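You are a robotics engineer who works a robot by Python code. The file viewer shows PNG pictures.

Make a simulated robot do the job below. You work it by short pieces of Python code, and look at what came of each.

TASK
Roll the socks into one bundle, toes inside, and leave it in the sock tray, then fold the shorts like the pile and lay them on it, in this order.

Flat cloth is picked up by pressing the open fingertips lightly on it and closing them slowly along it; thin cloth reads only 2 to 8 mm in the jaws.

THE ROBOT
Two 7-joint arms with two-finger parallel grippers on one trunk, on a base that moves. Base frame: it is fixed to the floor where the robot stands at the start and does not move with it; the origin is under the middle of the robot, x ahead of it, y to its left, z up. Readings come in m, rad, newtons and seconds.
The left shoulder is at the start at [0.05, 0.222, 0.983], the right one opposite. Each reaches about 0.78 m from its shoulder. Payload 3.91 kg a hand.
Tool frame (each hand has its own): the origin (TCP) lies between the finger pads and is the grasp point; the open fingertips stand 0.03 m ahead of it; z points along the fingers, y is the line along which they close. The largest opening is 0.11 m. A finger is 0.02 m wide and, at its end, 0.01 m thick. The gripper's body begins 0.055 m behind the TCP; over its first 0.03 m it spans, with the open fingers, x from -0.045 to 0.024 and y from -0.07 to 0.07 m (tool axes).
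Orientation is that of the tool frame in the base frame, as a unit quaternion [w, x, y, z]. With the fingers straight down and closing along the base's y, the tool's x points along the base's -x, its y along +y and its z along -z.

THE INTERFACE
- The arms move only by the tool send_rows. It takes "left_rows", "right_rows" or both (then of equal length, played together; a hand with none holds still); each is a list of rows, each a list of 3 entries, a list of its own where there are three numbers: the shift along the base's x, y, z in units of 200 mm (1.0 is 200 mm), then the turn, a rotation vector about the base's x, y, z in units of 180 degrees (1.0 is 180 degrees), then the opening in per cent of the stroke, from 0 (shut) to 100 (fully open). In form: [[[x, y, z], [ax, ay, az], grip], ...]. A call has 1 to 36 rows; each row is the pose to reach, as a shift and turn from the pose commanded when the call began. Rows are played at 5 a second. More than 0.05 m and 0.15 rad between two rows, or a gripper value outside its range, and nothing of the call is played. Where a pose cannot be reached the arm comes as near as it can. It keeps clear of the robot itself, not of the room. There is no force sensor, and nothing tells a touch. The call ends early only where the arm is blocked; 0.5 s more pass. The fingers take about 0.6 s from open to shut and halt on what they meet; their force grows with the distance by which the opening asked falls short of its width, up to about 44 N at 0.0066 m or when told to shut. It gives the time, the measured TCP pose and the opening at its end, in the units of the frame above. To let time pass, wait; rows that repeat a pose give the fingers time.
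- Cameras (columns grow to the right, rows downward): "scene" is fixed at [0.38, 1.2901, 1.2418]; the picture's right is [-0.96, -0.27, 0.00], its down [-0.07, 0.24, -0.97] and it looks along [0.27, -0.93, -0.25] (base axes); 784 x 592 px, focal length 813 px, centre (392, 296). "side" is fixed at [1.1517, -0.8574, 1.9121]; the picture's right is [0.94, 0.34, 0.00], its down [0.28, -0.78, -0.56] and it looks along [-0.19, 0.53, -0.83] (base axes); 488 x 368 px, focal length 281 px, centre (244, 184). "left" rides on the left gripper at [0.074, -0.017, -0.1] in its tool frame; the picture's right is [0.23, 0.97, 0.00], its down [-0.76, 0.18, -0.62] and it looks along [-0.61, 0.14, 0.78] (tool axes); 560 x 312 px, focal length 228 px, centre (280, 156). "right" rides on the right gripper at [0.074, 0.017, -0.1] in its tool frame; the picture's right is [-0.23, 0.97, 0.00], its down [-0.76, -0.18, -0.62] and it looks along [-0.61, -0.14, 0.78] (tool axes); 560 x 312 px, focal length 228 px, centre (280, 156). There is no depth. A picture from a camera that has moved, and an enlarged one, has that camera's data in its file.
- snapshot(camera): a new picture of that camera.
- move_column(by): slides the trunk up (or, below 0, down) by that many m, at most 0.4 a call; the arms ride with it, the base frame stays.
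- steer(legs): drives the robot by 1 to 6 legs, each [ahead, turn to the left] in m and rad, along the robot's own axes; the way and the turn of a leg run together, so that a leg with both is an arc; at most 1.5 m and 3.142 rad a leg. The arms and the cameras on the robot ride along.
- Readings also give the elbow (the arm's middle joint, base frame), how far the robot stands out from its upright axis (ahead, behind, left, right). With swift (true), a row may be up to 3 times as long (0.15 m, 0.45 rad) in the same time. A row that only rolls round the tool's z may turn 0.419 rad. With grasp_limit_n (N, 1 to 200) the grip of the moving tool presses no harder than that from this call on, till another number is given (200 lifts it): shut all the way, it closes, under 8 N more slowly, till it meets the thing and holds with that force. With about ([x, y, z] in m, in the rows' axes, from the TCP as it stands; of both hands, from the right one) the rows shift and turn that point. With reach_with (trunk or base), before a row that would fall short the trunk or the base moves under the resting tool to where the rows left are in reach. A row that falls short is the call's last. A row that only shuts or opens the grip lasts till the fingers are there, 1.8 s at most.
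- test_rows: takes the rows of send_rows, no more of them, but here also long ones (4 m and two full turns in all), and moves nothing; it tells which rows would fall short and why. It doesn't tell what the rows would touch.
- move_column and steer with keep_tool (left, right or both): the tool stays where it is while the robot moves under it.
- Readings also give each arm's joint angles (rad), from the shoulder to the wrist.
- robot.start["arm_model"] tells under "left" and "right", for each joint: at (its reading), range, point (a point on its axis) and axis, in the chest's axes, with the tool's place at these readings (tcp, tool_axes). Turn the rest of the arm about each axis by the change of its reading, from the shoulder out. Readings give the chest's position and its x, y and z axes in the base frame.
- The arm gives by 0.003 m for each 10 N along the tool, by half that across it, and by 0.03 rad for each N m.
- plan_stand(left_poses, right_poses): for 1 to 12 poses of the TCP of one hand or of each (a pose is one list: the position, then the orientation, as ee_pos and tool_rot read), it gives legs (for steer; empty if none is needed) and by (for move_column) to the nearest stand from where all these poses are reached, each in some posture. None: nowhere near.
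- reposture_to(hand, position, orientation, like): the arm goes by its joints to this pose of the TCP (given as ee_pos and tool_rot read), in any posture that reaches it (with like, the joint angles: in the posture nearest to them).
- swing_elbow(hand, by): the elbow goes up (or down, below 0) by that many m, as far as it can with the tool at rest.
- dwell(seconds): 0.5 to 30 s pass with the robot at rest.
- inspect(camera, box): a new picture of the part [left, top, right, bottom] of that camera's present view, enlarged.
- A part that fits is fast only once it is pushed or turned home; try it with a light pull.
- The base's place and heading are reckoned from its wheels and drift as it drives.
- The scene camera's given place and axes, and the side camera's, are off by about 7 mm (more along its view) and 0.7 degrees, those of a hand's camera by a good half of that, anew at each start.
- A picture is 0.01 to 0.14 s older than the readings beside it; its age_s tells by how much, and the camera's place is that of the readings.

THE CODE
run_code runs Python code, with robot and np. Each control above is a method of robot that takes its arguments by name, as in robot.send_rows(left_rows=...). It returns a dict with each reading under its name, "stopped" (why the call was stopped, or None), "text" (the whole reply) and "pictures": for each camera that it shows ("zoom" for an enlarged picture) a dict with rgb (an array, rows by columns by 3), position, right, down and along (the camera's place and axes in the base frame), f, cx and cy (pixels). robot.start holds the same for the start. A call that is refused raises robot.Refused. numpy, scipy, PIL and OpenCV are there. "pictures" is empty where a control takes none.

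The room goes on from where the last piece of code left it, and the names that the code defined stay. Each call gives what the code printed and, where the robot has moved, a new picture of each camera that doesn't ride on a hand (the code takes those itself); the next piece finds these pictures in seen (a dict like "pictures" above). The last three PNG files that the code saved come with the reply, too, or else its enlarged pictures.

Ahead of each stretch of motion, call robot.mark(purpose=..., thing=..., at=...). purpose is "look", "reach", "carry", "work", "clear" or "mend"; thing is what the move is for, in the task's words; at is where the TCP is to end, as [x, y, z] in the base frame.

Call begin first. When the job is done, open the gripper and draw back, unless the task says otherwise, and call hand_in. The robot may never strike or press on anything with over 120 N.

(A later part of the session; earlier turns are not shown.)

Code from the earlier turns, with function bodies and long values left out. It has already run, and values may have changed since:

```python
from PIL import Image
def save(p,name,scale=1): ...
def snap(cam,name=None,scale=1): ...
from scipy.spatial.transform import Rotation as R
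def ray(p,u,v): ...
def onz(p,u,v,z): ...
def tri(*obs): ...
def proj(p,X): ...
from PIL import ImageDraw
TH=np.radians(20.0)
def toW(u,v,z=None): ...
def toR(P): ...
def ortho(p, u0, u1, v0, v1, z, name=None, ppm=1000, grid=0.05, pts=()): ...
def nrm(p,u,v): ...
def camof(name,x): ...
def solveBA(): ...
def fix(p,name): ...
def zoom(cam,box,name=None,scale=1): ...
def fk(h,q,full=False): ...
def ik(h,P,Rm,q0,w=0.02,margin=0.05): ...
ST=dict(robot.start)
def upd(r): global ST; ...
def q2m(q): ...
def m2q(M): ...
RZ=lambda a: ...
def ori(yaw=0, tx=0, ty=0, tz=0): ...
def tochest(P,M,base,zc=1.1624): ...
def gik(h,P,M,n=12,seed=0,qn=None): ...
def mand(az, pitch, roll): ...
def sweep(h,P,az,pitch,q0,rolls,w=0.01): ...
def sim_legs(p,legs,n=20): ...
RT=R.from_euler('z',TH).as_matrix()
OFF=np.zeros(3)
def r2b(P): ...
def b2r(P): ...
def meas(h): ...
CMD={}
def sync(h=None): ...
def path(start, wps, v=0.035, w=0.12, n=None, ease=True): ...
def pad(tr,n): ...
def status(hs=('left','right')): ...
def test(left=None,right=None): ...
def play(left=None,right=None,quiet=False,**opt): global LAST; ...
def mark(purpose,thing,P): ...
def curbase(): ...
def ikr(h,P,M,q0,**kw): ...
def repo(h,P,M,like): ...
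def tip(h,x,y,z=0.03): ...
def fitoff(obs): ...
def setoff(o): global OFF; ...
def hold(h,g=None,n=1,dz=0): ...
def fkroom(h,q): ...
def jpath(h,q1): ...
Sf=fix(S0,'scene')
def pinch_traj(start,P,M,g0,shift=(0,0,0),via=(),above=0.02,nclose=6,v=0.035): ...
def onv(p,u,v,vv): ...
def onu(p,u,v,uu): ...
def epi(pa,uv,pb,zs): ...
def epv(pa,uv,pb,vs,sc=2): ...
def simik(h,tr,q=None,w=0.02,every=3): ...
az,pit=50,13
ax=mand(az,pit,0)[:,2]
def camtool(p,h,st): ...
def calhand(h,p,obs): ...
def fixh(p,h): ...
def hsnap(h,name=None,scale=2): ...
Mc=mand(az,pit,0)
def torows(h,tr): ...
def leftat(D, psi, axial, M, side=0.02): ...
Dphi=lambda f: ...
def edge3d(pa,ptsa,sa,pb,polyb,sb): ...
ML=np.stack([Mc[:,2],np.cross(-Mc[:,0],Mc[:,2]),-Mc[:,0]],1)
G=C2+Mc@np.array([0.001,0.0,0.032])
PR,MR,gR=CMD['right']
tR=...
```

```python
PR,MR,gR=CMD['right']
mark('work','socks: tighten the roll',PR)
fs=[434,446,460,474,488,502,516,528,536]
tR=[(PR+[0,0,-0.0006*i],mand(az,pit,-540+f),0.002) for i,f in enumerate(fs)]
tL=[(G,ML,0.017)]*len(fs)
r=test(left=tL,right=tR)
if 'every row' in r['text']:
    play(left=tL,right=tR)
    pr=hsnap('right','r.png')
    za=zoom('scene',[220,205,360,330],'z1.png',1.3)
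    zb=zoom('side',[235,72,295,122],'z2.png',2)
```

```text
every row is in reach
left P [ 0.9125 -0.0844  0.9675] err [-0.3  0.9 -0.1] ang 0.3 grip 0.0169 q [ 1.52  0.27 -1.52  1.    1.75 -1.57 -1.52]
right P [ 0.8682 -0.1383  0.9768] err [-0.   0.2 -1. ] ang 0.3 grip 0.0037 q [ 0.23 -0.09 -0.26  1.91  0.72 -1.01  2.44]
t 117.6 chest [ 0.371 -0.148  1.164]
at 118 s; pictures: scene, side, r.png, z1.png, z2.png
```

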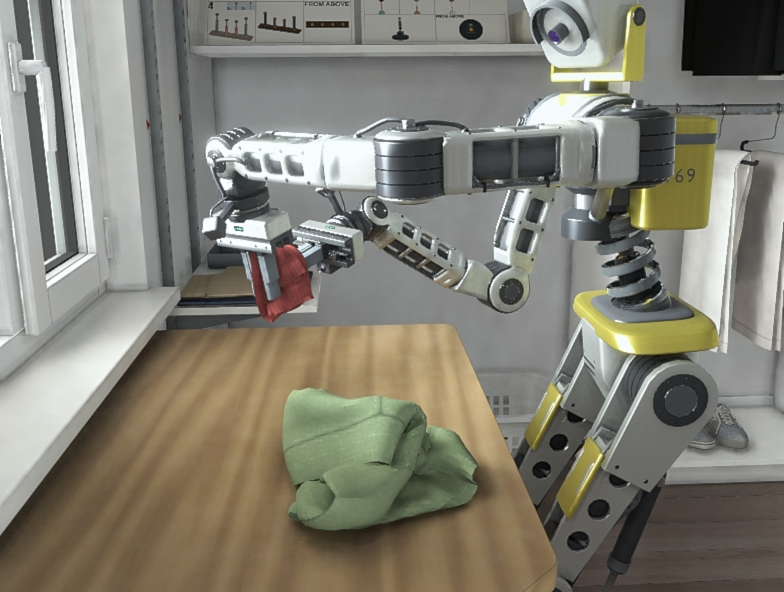

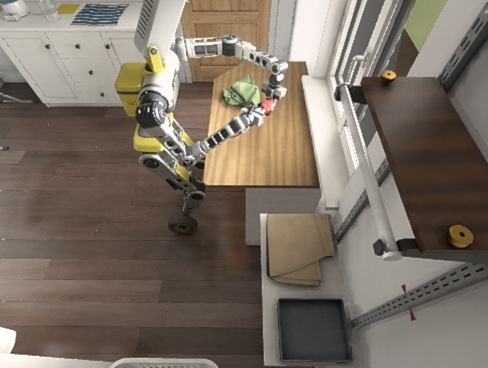

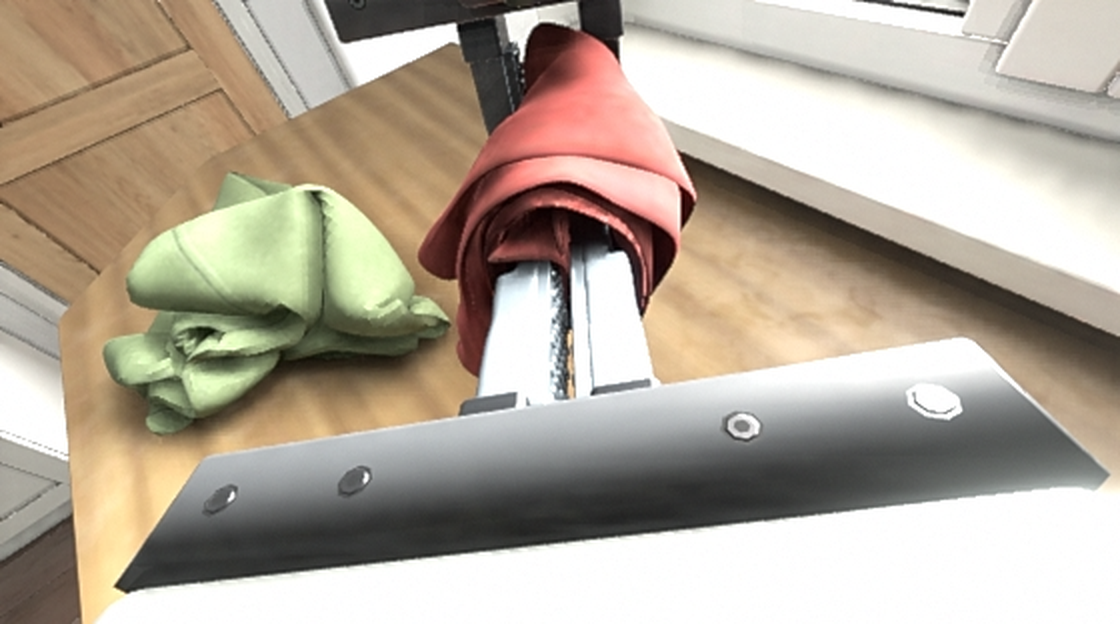

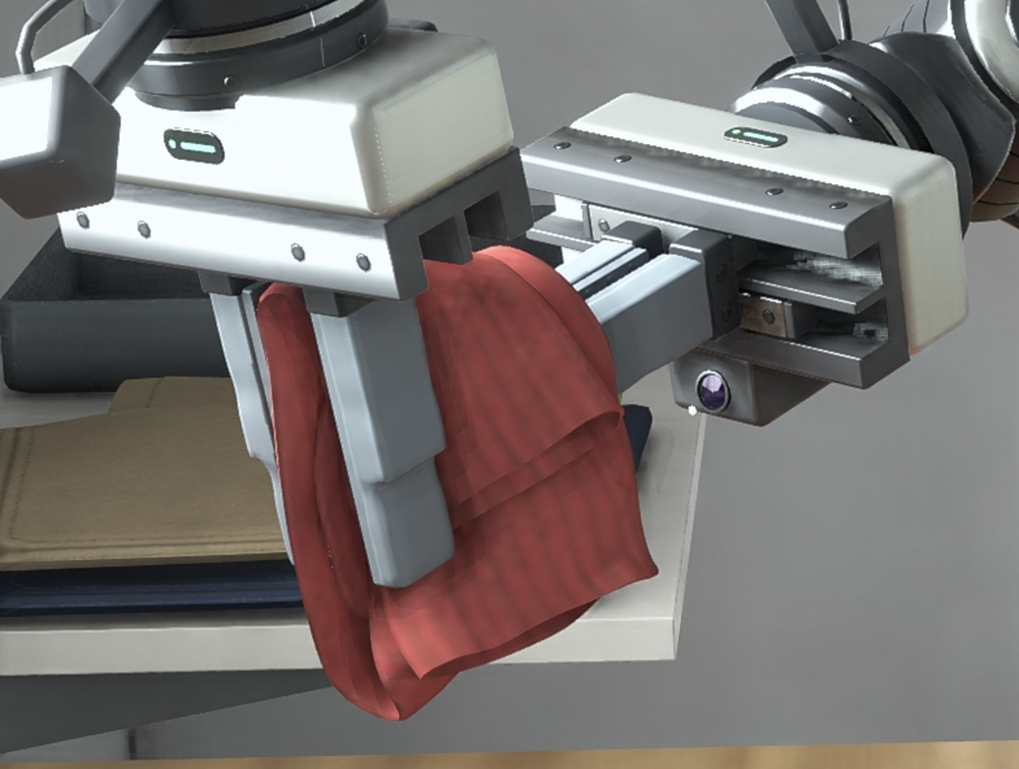

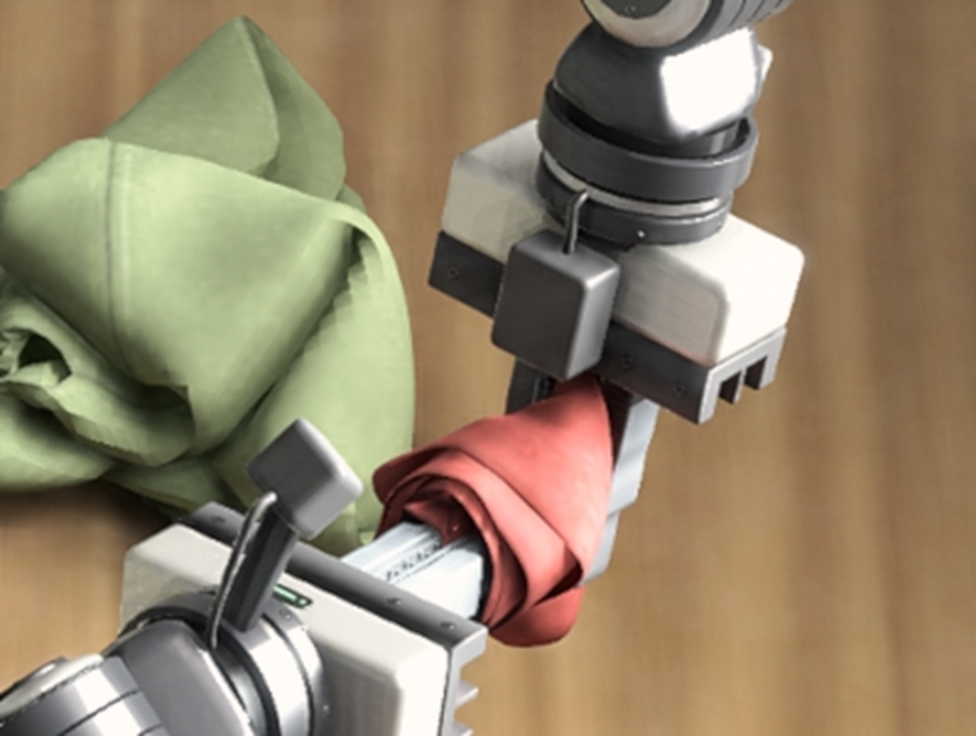

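```python
G2=G-0.021*ax+Mc[:,0]*(-0.004)
mark('reach','sock roll',G2)
tL=[(G,ML,0.036),(G-0.004*ax,ML,0.052),(G-0.013*ax-0.002*Mc[:,0],ML,0.056),(G2,ML,0.056)]
r=test(left=tL)
if 'every row' in r['text']:
    play(left=tL)
    pl=hsnap('left','l.png')
    za=zoom('scene',[220,205,360,330],'z1.png',1.3)
    pr=hsnap('right','r.png')
```

```text
every row is in reach
left P [ 0.9    -0.1003  0.9691] err [0.9 1.4 0.7] ang 0.3 grip 0.0558 q [ 1.52  0.27 -1.52  1.09  1.74 -1.56 -1.44]
t 118.9 chest [ 0.371 -0.148  1.164]
at 119 s; pictures: scene, side, l.png, z1.png, r.png
```

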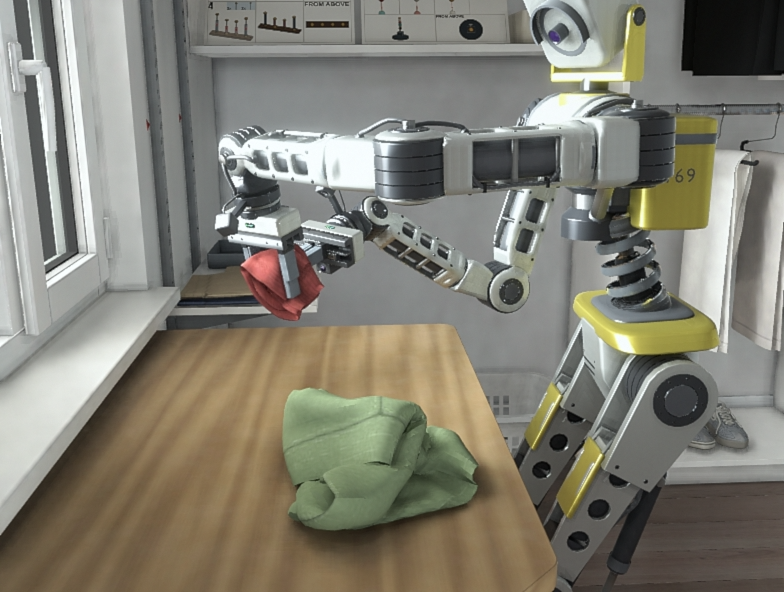

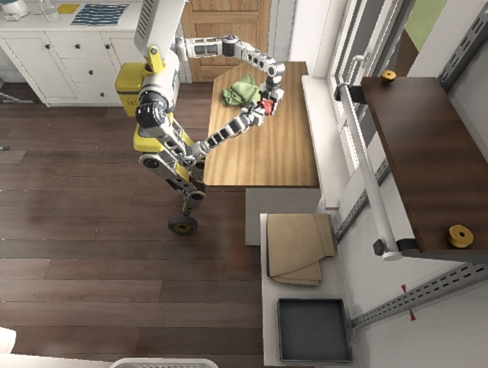

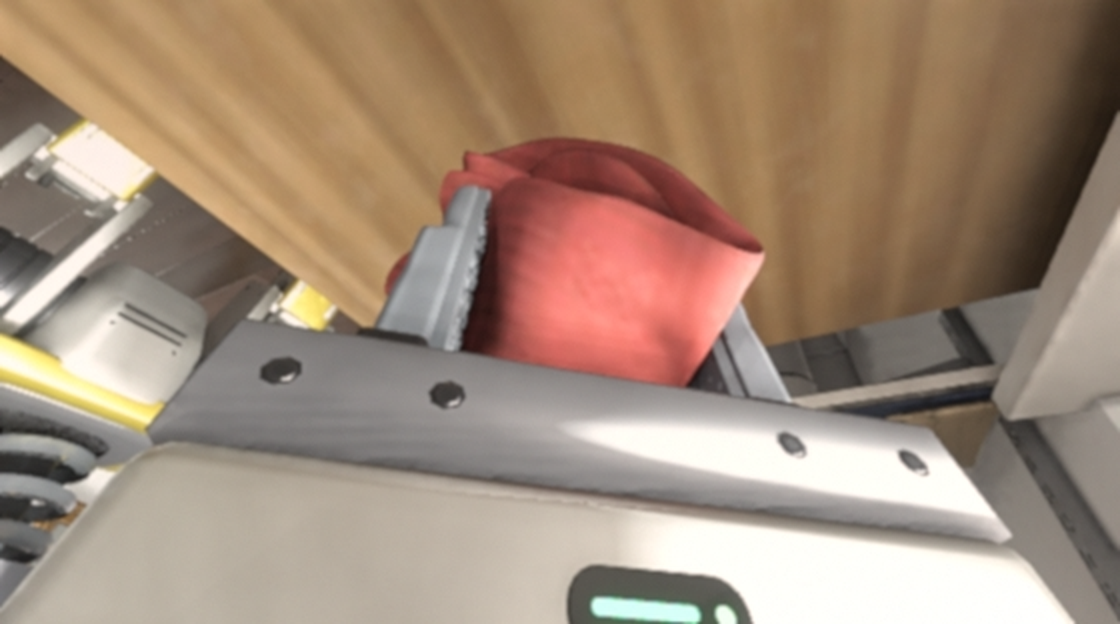

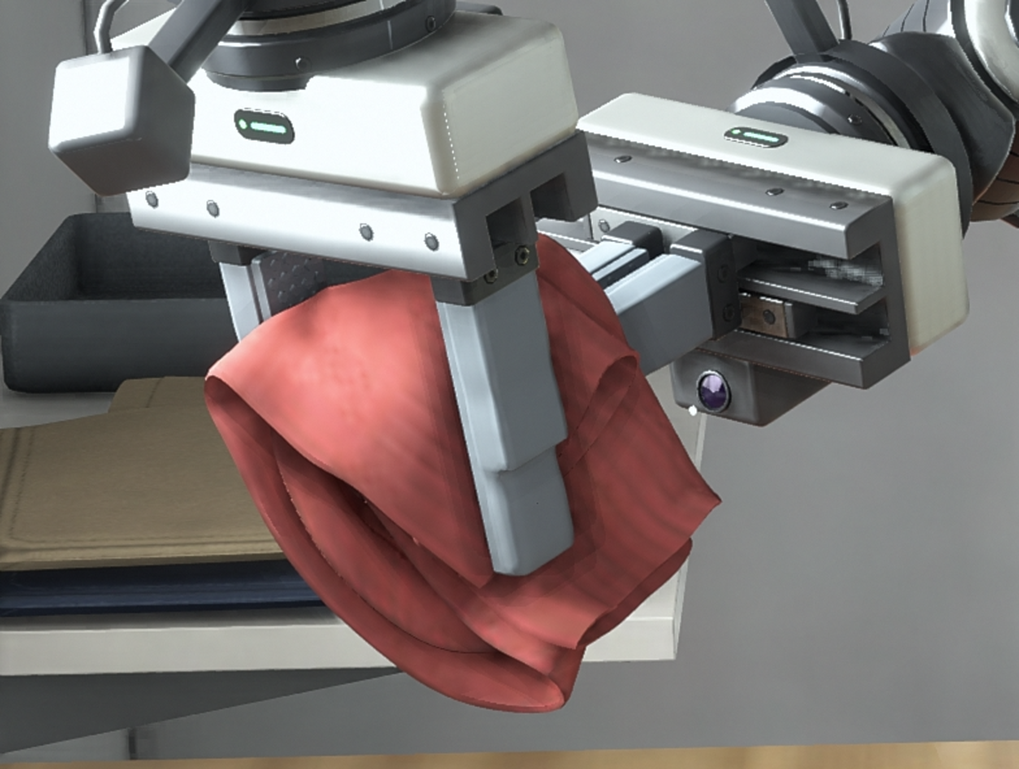

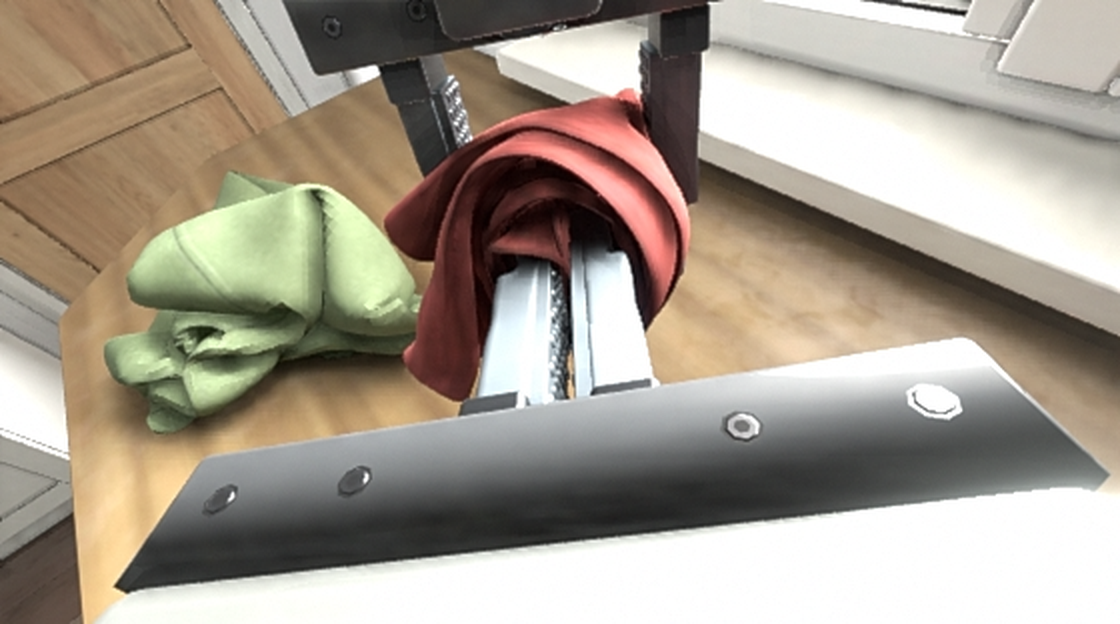

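```python
def rot(axis,deg): return R.from_rotvec(np.array(axis)/np.linalg.norm(axis)*np.radians(deg)).as_matrix()
G3=G2-0.002*Mc[:,0]+0.002*ax
mark('reach','sock roll',G3)
tL=[(G2+(G3-G2)*t,rot(ax,20*t)@ML,g) for t,g in [(0.25,0.06),(0.55,0.06),(0.85,0.055),(1,0.045),(1,0.034),(1,0.024),(1,0.017)]]
r=test(left=tL)
if 'every row' in r['text']:
    play(left=tL)
    PR,MR,gR=CMD['right']
    mark('clear','sock roll',PR-0.06*ax)
    play(right=[(PR,mand(az,pit,-540+530),0.010),(PR-0.006*ax,mand(az,pit,-540+524),0.010),(PR-0.016*ax,mand(az,pit,-540+520),0.010)]); status(('left',))
    pl=hsnap('left','l.png')
    za=zoom('scene',[220,205,360,330],'z1.png',1.3)
    pr=hsnap('right','r.png')
```

```text
every row is in reach
left P [ 0.9003 -0.0989  0.9662] err [0.3 1.6 0.2] ang 0.4 grip 0.0204 q [ 1.54 -0.12 -1.6   0.39  1.74 -1.91 -1.76]
t 121.9 chest [ 0.371 -0.148  1.164]
right P [ 0.8578 -0.1499  0.9837] err [-0.4  0.5  2.4] ang 0.1 grip 0.0095 q [ 0.22  0.02 -0.3   1.97  0.74 -0.98  2.26]
t 123.1 chest [ 0.371 -0.148  1.164]
left P [ 0.9002 -0.1003  0.9657] err [ 0.2  0.2 -0.3] ang 0.3 grip 0.019 q [ 1.54 -0.12 -1.6   0.4   1.74 -1.91 -1.76]
t 123.1 chest [ 0.371 -0.148  1.164]
at 123 s; pictures: scene, side, l.png, z1.png, r.png
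```

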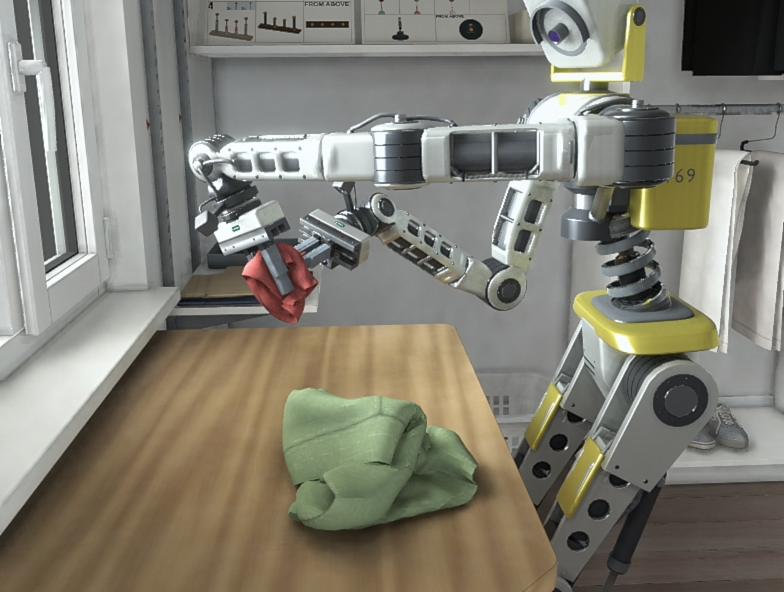

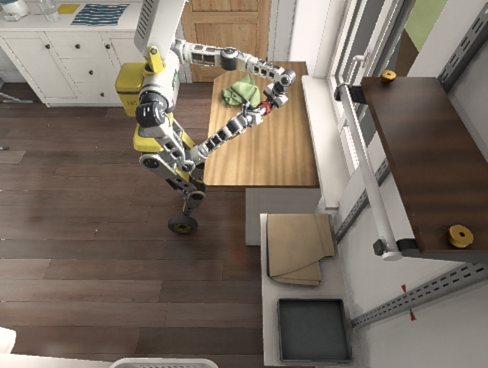

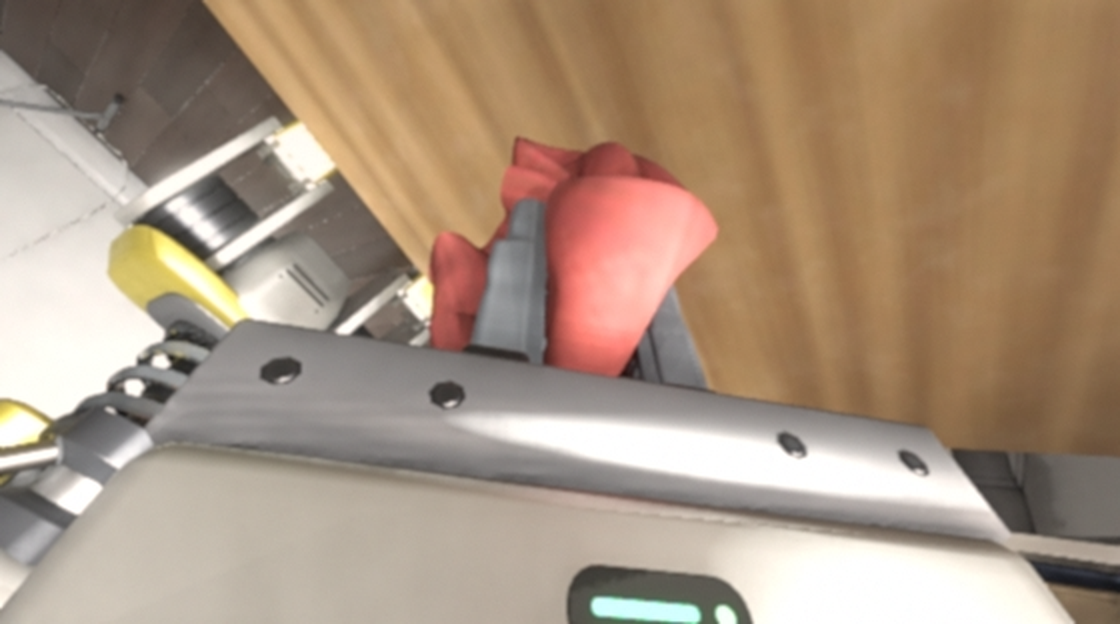

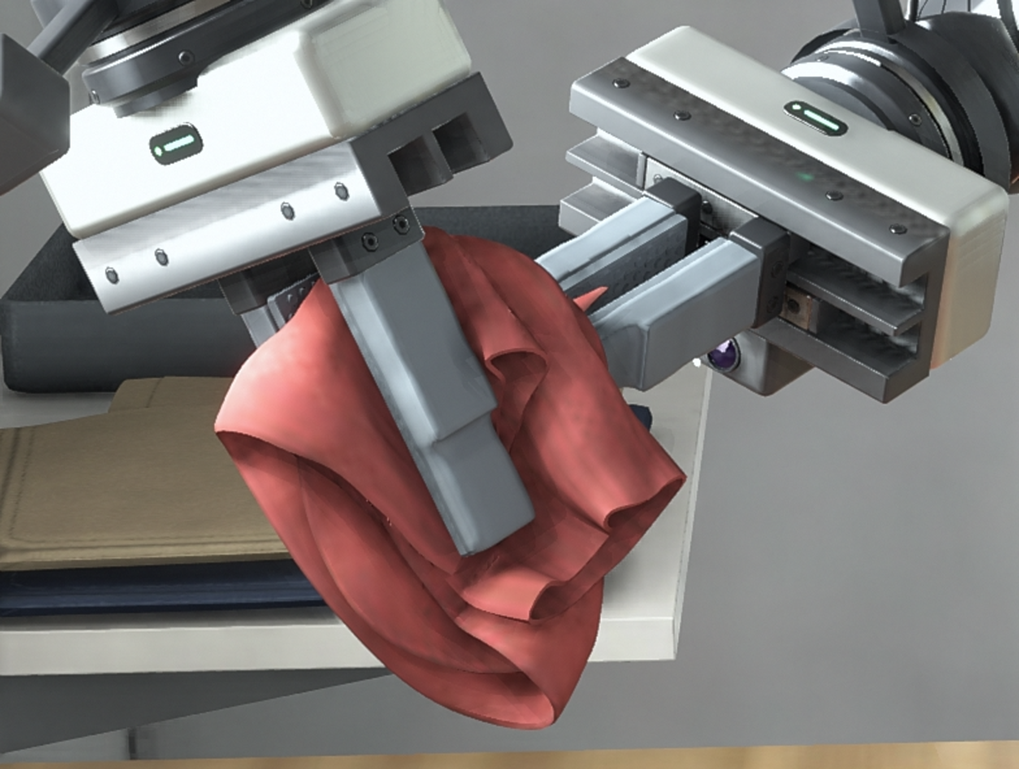

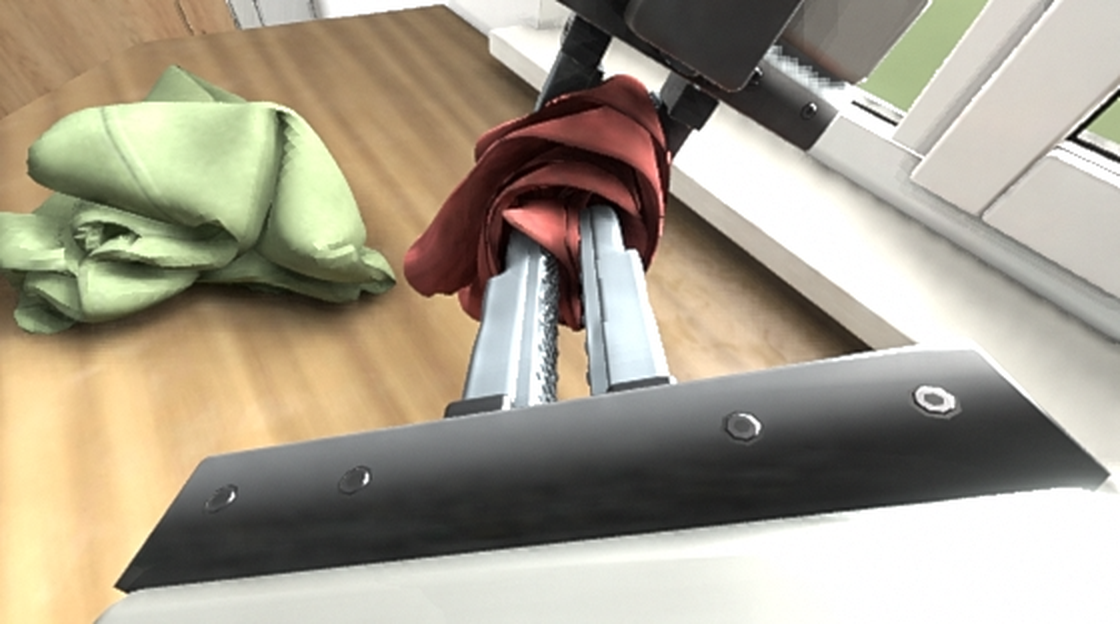

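```python
PR,MR,gR=CMD['right']
Pe=PR-0.075*ax
mark('clear','sock roll',Pe)
tR=[(PR-0.008*ax,MR,0.010),(PR-0.02*ax,MR,0.010)]
tR+=path(tR[-1],[(Pe,mand(az,pit+5,-540+505),0.03)])
play(right=tR); status(('left',))
pl=hsnap('left','l.png')
za=zoom('scene',[220,205,360,330],'z1.png',1.3)
pr=zoom('right',[200,20,380,160],'r.png',2)
```

```text
right P [ 0.8115 -0.2064  0.9985] err [0.3 0.  0.3] ang 0.1 grip 0.0301 q [ 0.18  0.25 -0.26  2.22  0.81 -1.1   2.19]
t 125.1 chest [ 0.371 -0.148  1.164]
left P [ 0.9004 -0.1001  0.9657] err [ 0.4  0.4 -0.3] ang 0.3 grip 0.019 q [ 1.54 -0.12 -1.6   0.4   1.74 -1.91 -1.76]
t 125.1 chest [ 0.371 -0.148  1.164]
at 125 s; pictures: scene, side, l.png, z1.png, r.png
```

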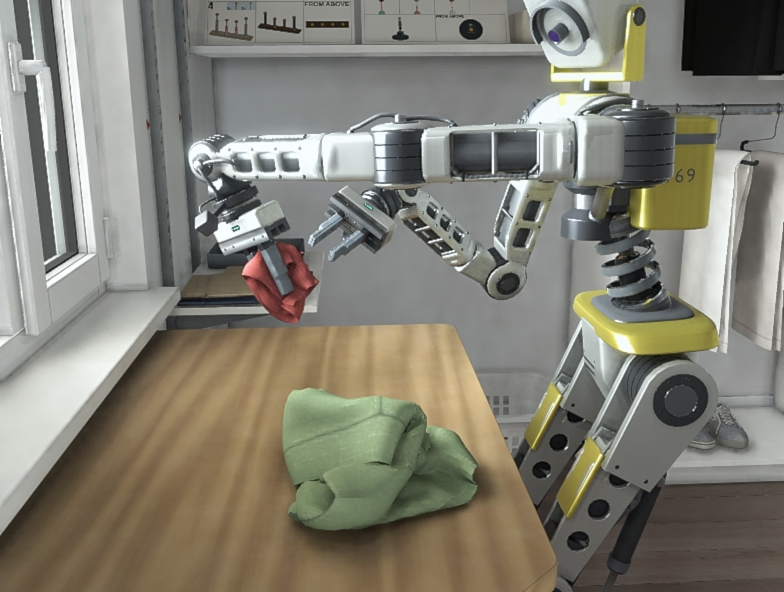

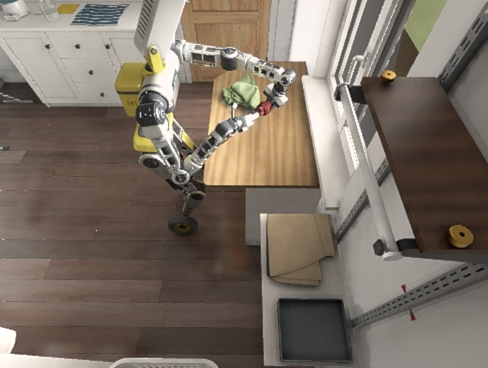

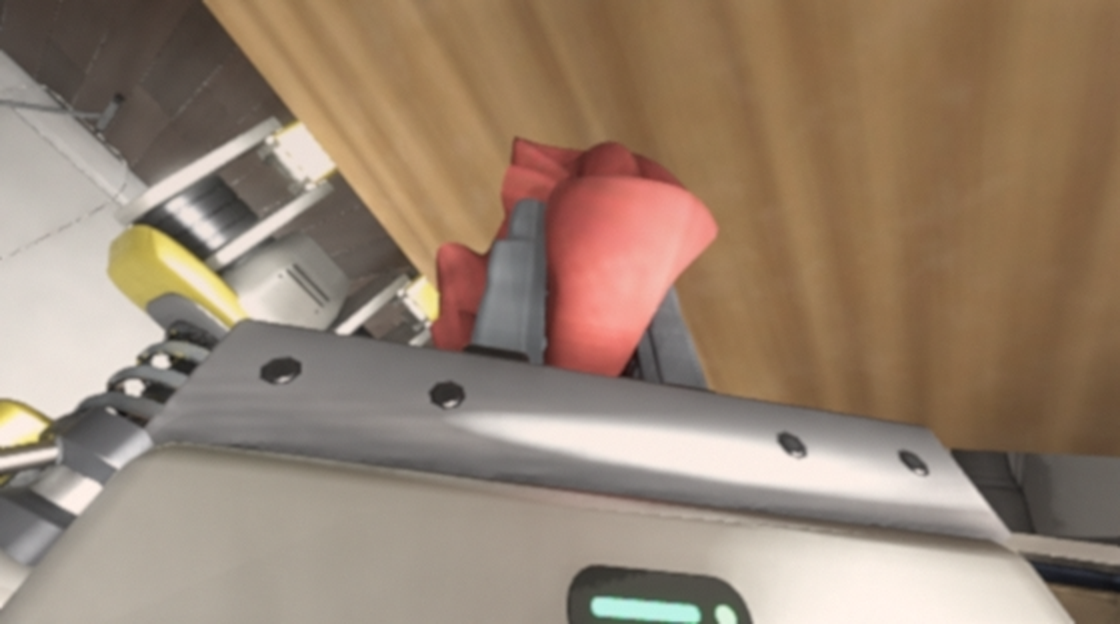

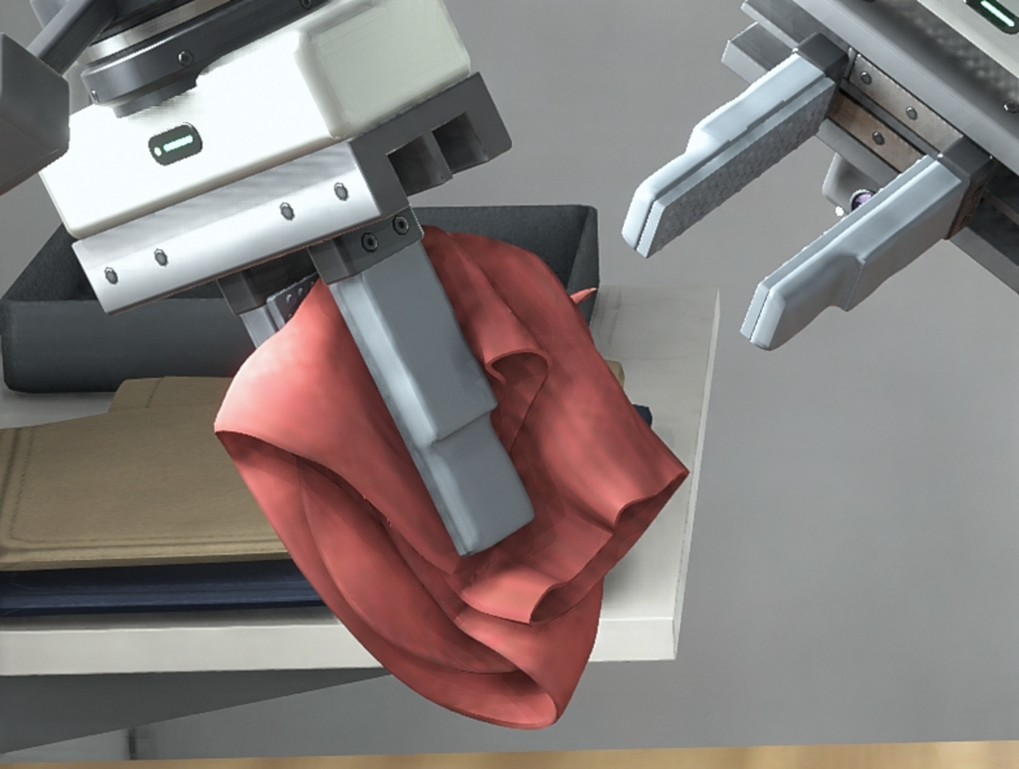

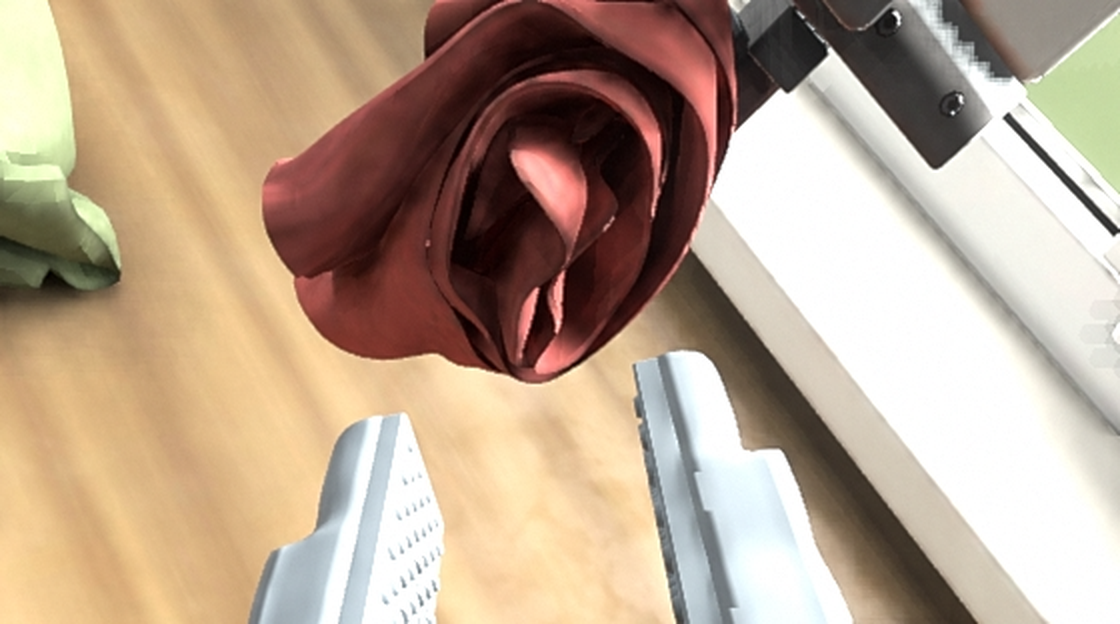

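```python
print('wardrobe foot back',toR(onz(Sf,566,438,0)).round(3),'front',toR(onz(Sf,603,493,0)).round(3))
print('wall corner', onu(Sf,218,150,1.19).round(3),'shelf front corner',onu(Sf,191,47,1.17).round(3), 'shelf back',onu(Sf,215,58,1.19).round(3))
ztray=zoom('side',[255,280,365,368])
ortho(ztray,0.84,1.22,-1.22,-0.93,0.824,'o1.png',ppm=2000)
def robot_room():
    x,y,t=ST['robot x, y, heading']; p=b2r([x,y,0]); return np.array([p[0],p[1],t-TH])
def clearance(pth,hw=0.23,fr=0.17):
    m=9
    for x,y,t in pth:
        for a in np.linspace(-0.08,fr,5):
            for b in np.linspace(-hw,hw,7):
                u=x+a*np.cos(t)-b*np.sin(t); v=y+a*np.sin(t)+b*np.cos(t)
                m=min(m,np.hypot(max(0.585-u,0),max(-0.445-v,0)),np.hypot(max(0.85-u,0),max(v+0.6,0)))
    return round(m,3)
legs=[[-0.22,np.radians(-90)],[0.73,np.radians(19)]]
pth=sim_legs(robot_room(),legs); print(pth[0],pth[20],pth[-1],clearance(pth),clearance(pth[8:]))
```

```text
wardrobe foot back [ 0.002 -1.582  0.   ] front [-0.002 -1.172  0.   ]
wall corner [ 1.19  -1.616  1.037] shelf front corner [ 1.17  -1.11   1.335] shelf back [ 1.19  -1.668  1.325]
[ 0.37041582 -0.14640477 -0.01406585] [ 0.23230778 -0.00435582 -1.58486218] [ 0.34215005 -0.72267413 -1.25324962] 0.02 0.023
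at 125 s; pictures: o1.png
```

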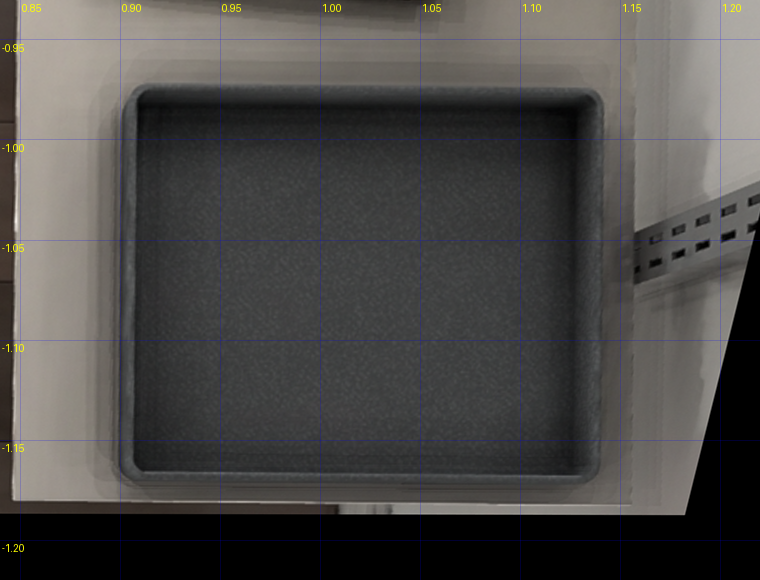

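```python
legs=[[-0.08,-0.12],[-0.11,-1.45],[0.68,0.36]]
pth=sim_legs(robot_room(),legs); print(pth[40],pth[-1],clearance(pth))
b=pth[-1]; bb=(b[0],b[1],np.degrees(b[2]))
Pt=np.array([1.03,-1.08,0.84]); Mt=ori(-128,-40,12)
q,e,ea=ik('left',*tochest(Pt,Mt,bb),np.array([1.0,0.6,-1.0,1.0,1.2,-0.8,-1.5])); print(q.round(2),e,ea)
mark('carry','sock roll to the sock tray',Pt)
def steer(legs):
    rel={h:CMD[h][2] for h in CMD}
    r=upd(robot.steer(legs=[[float(a),float(b)] for a,b in legs])); sync(); print(r['stopped'],robot_room().round(3)); status()
steer(legs)
```

```text
[ 0.22495318 -0.06428381 -1.58406585] [ 0.33719844 -0.7312478  -1.22406585] 0.041
[ 0.85  0.93 -0.98  1.13  0.51 -1.05 -0.57] 2.608138280851787e-05 0.00023487667919917918
None [ 0.345 -0.724 -1.212]
left P [ 0.5824 -1.2012  0.966 ] err [0. 0. 0.] ang 0.0 grip 0.0187 q [ 1.54 -0.12 -1.6   0.39  1.74 -1.91 -1.77]
right P [ 0.4528 -1.1547  0.9991] err [0. 0. 0.] ang 0.0 grip 0.0301 q [ 0.18  0.25 -0.26  2.22  0.81 -1.1   2.19]
t 138.3 chest [ 0.348 -0.724  1.164]
at 138 s; pictures: scene, side
```

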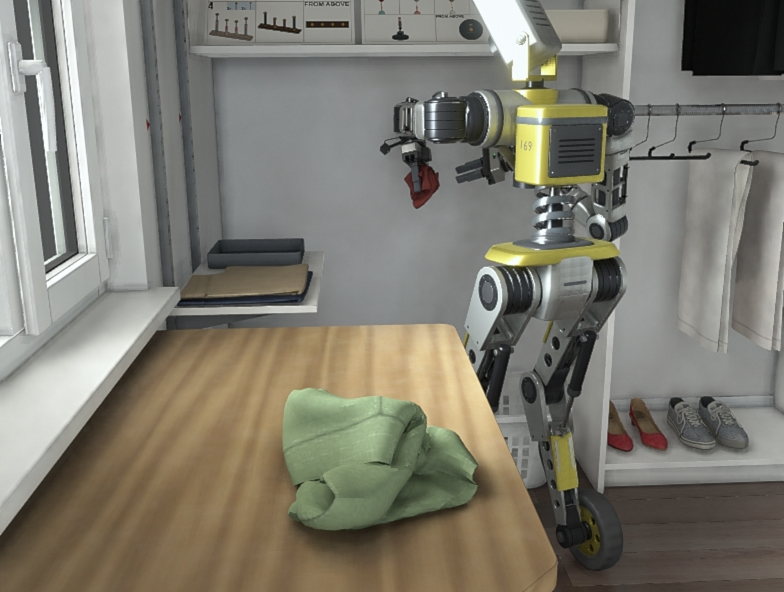

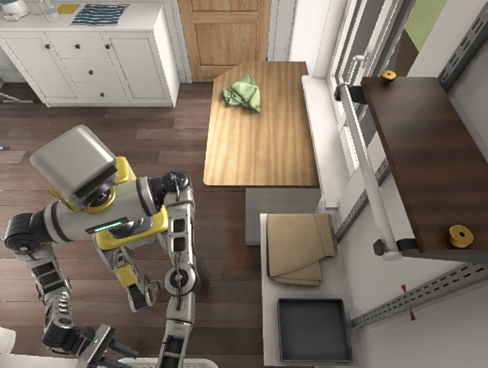

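```python
Ph=np.array([1.015,-1.07,0.915]); Mt=ori(-128,-38,12)
tr=path(CMD['left'],[((0.82,-1.13,0.96),ori(-160,-12,0),None),(Ph,Mt,None)])
r=test(left=tr)
if 'every row' in r['text']:
    mark('carry','sock roll to the sock tray',Pt)
    play(left=tr)
    pl=hsnap('left','l.png')
    za=zoom('scene',[190,170,330,285],'z1.png',1.3)
    zb=zoom('side',[260,280,370,368],'z2.png',2)
```

```text
every row is in reach
left P [ 1.0152 -1.0694  0.915 ] err [ 0.2  0.6 -0. ] ang 0.3 grip 0.0184 q [ 1.43  1.07 -1.7   1.37  0.84 -1.13 -0.39]
t 142.1 chest [ 0.349 -0.723  1.162]
at 143 s; pictures: scene, side, l.png, z1.png, z2.png
```

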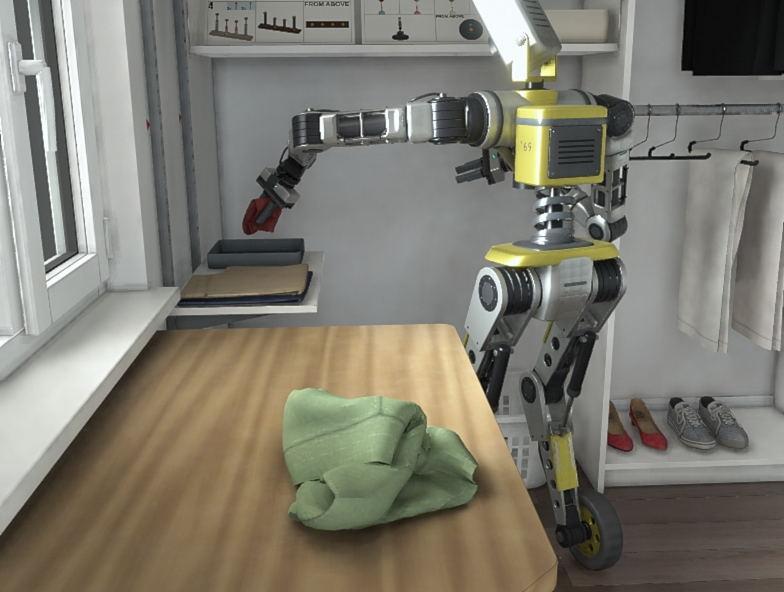

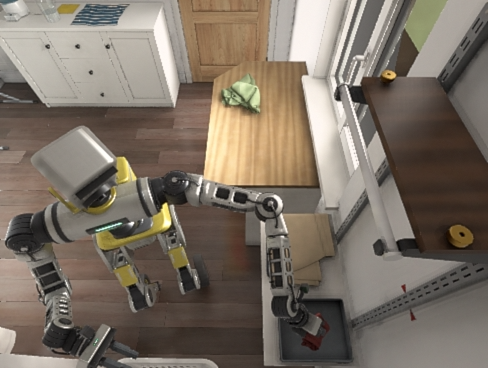

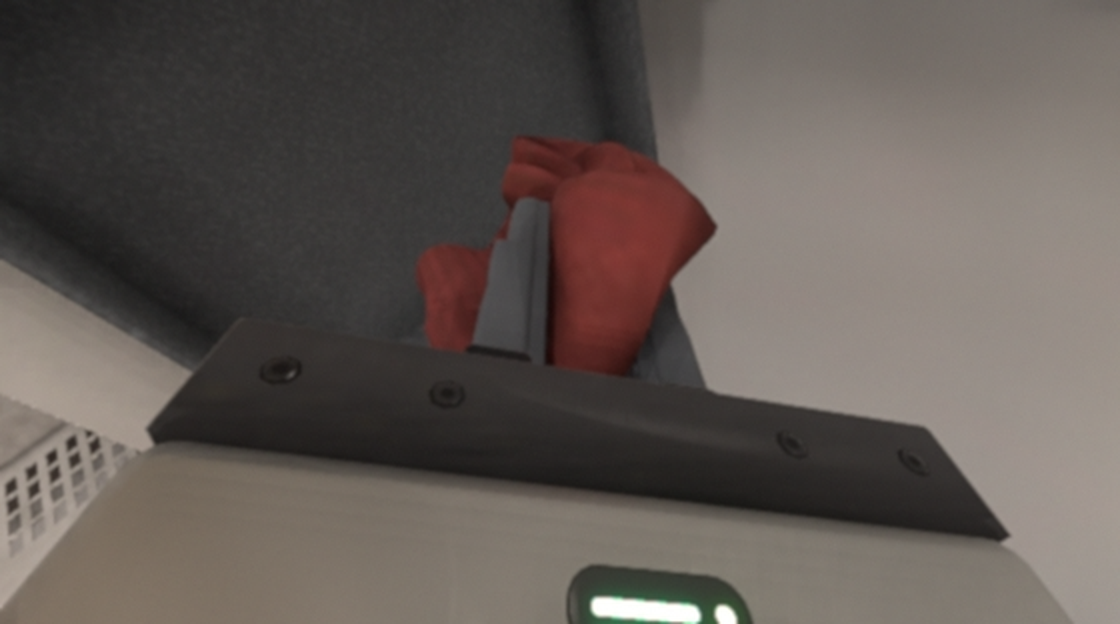

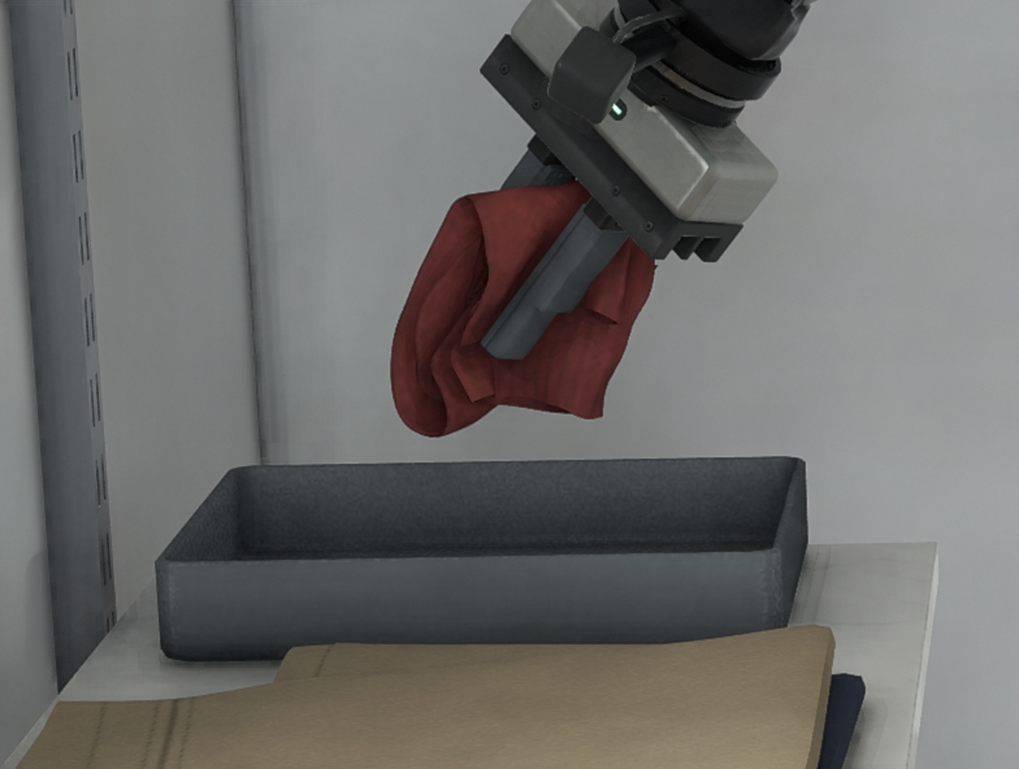

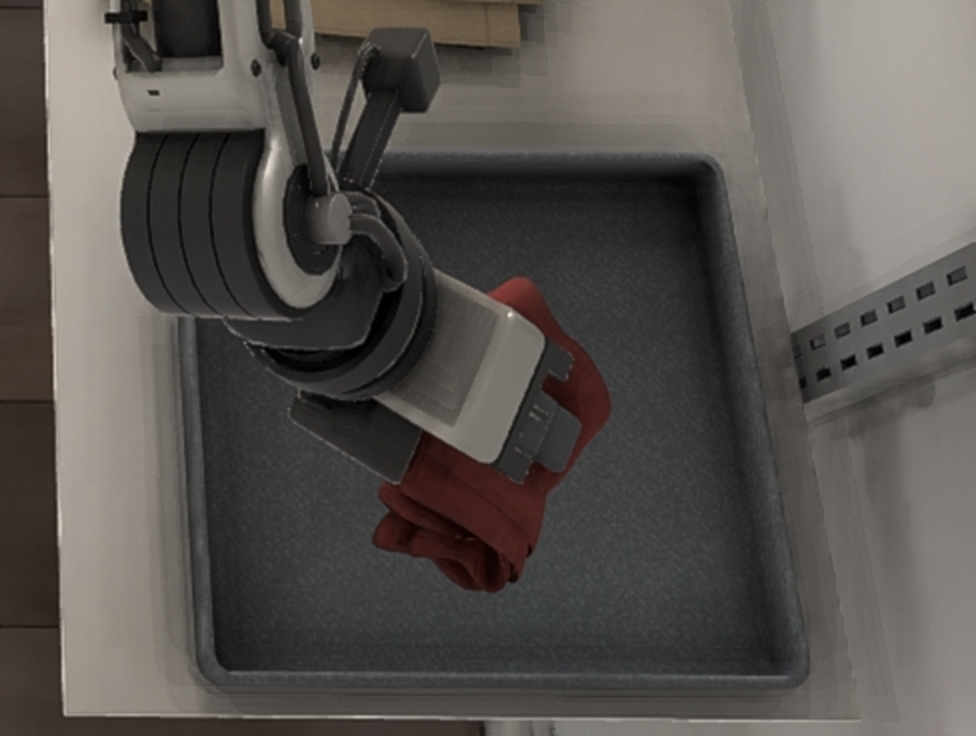

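```python
def overlay(p,hs,name,scale):
    im=Image.fromarray(np.asarray(p['rgb']).astype(np.uint8)); im=im.resize((int(im.width*scale),int(im.height*scale)),Image.LANCZOS); d=ImageDraw.Draw(im)
    for h in hs:
        P,M,g=meas(h)
        def box(x0,x1,y0,y1,z0,z1):
            c=np.array([[x,y,z] for x in (x0,x1) for y in (y0,y1) for z in (z0,z1)]); q=proj(p,(P+c@M.T)@RT.T)*scale
            for i in range(8):
                for j in (1,2,4):
                    if not i&j: d.line([tuple(q[i]),tuple(q[i|j])],fill=(0,255,0))
        box(-.01,.01,g/2,g/2+.01,0.005,0.03); box(-.01,.01,-g/2-.01,-g/2,0.005,0.03); box(-.023,.023,-.06,.06,-0.072,-0.055)
    im.save(name)
overlay(za,['left'],'z1.png',1.3); overlay(zb,['left'],'z2.png',2)
```

```text
at 143 s; pictures: z1.png, z2.png
```

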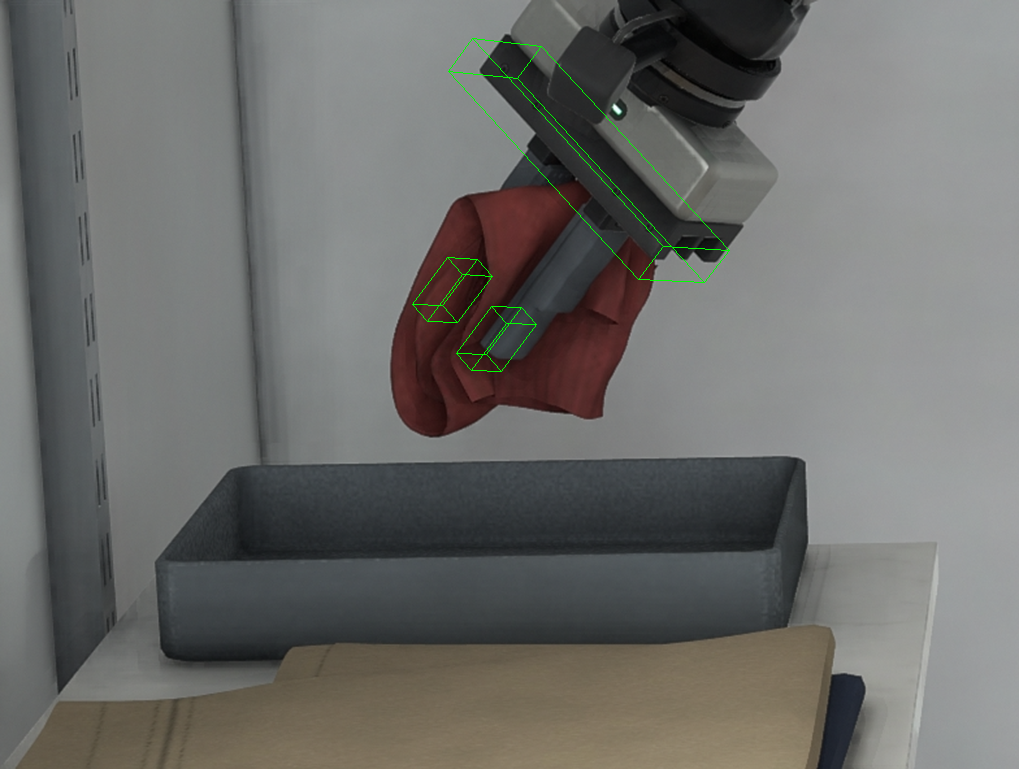

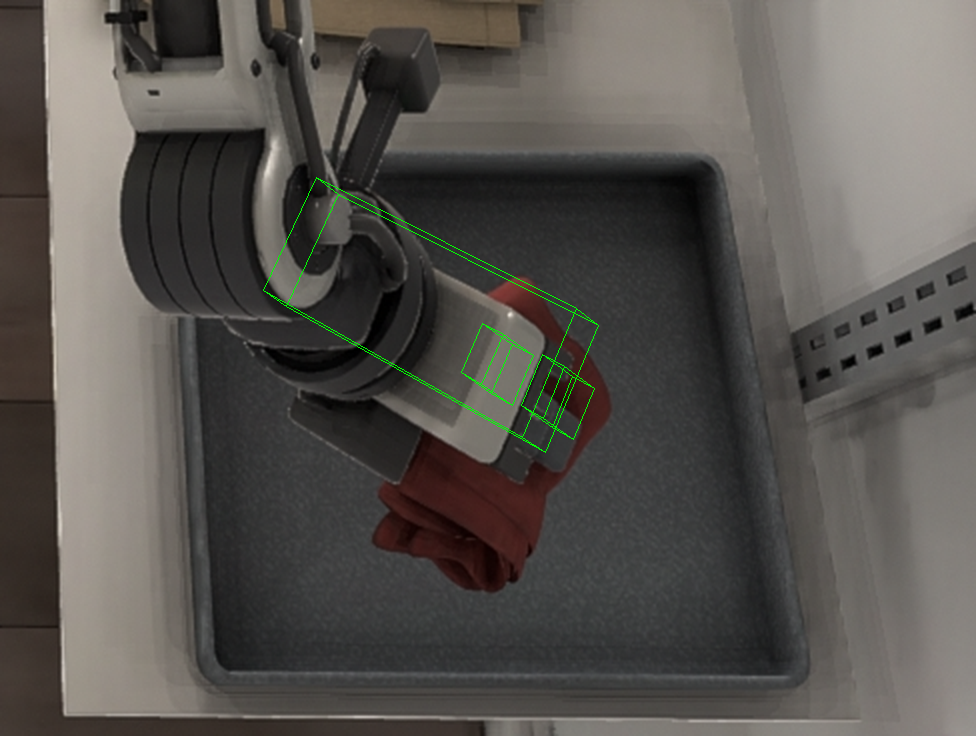

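```python
setoff(OFF+[-0.006,-0.012,0.001])
Pe=np.array([1.030,-1.076,0.829]); Me=ori(-128,-42,10)
mark('carry','sock roll into the sock tray',Pe)
tr=path(CMD['left'],[((1.04,-1.085,0.87),None,None),((1.044,-1.087,0.845),None,None),((1.038,-1.082,0.834),Me,None),(Pe,Me,None)],v=0.016)
play(left=tr)
pl=hsnap('left','l.png')
za=zoom('scene',[190,180,330,285],'z1.png',1.3)
zb=zoom('side',[260,280,370,368],'z2.png',2)
```

```text
left P [ 1.0306 -1.0757  0.8291] err [0.6 0.3 0.1] ang 0.4 grip 0.0184 q [ 1.22  1.01 -1.72  1.19  0.68 -0.86 -0.24]
t 144.9 chest [ 0.343 -0.735  1.163]
at 145 s; pictures: scene, side, l.png, z1.png, z2.png
```

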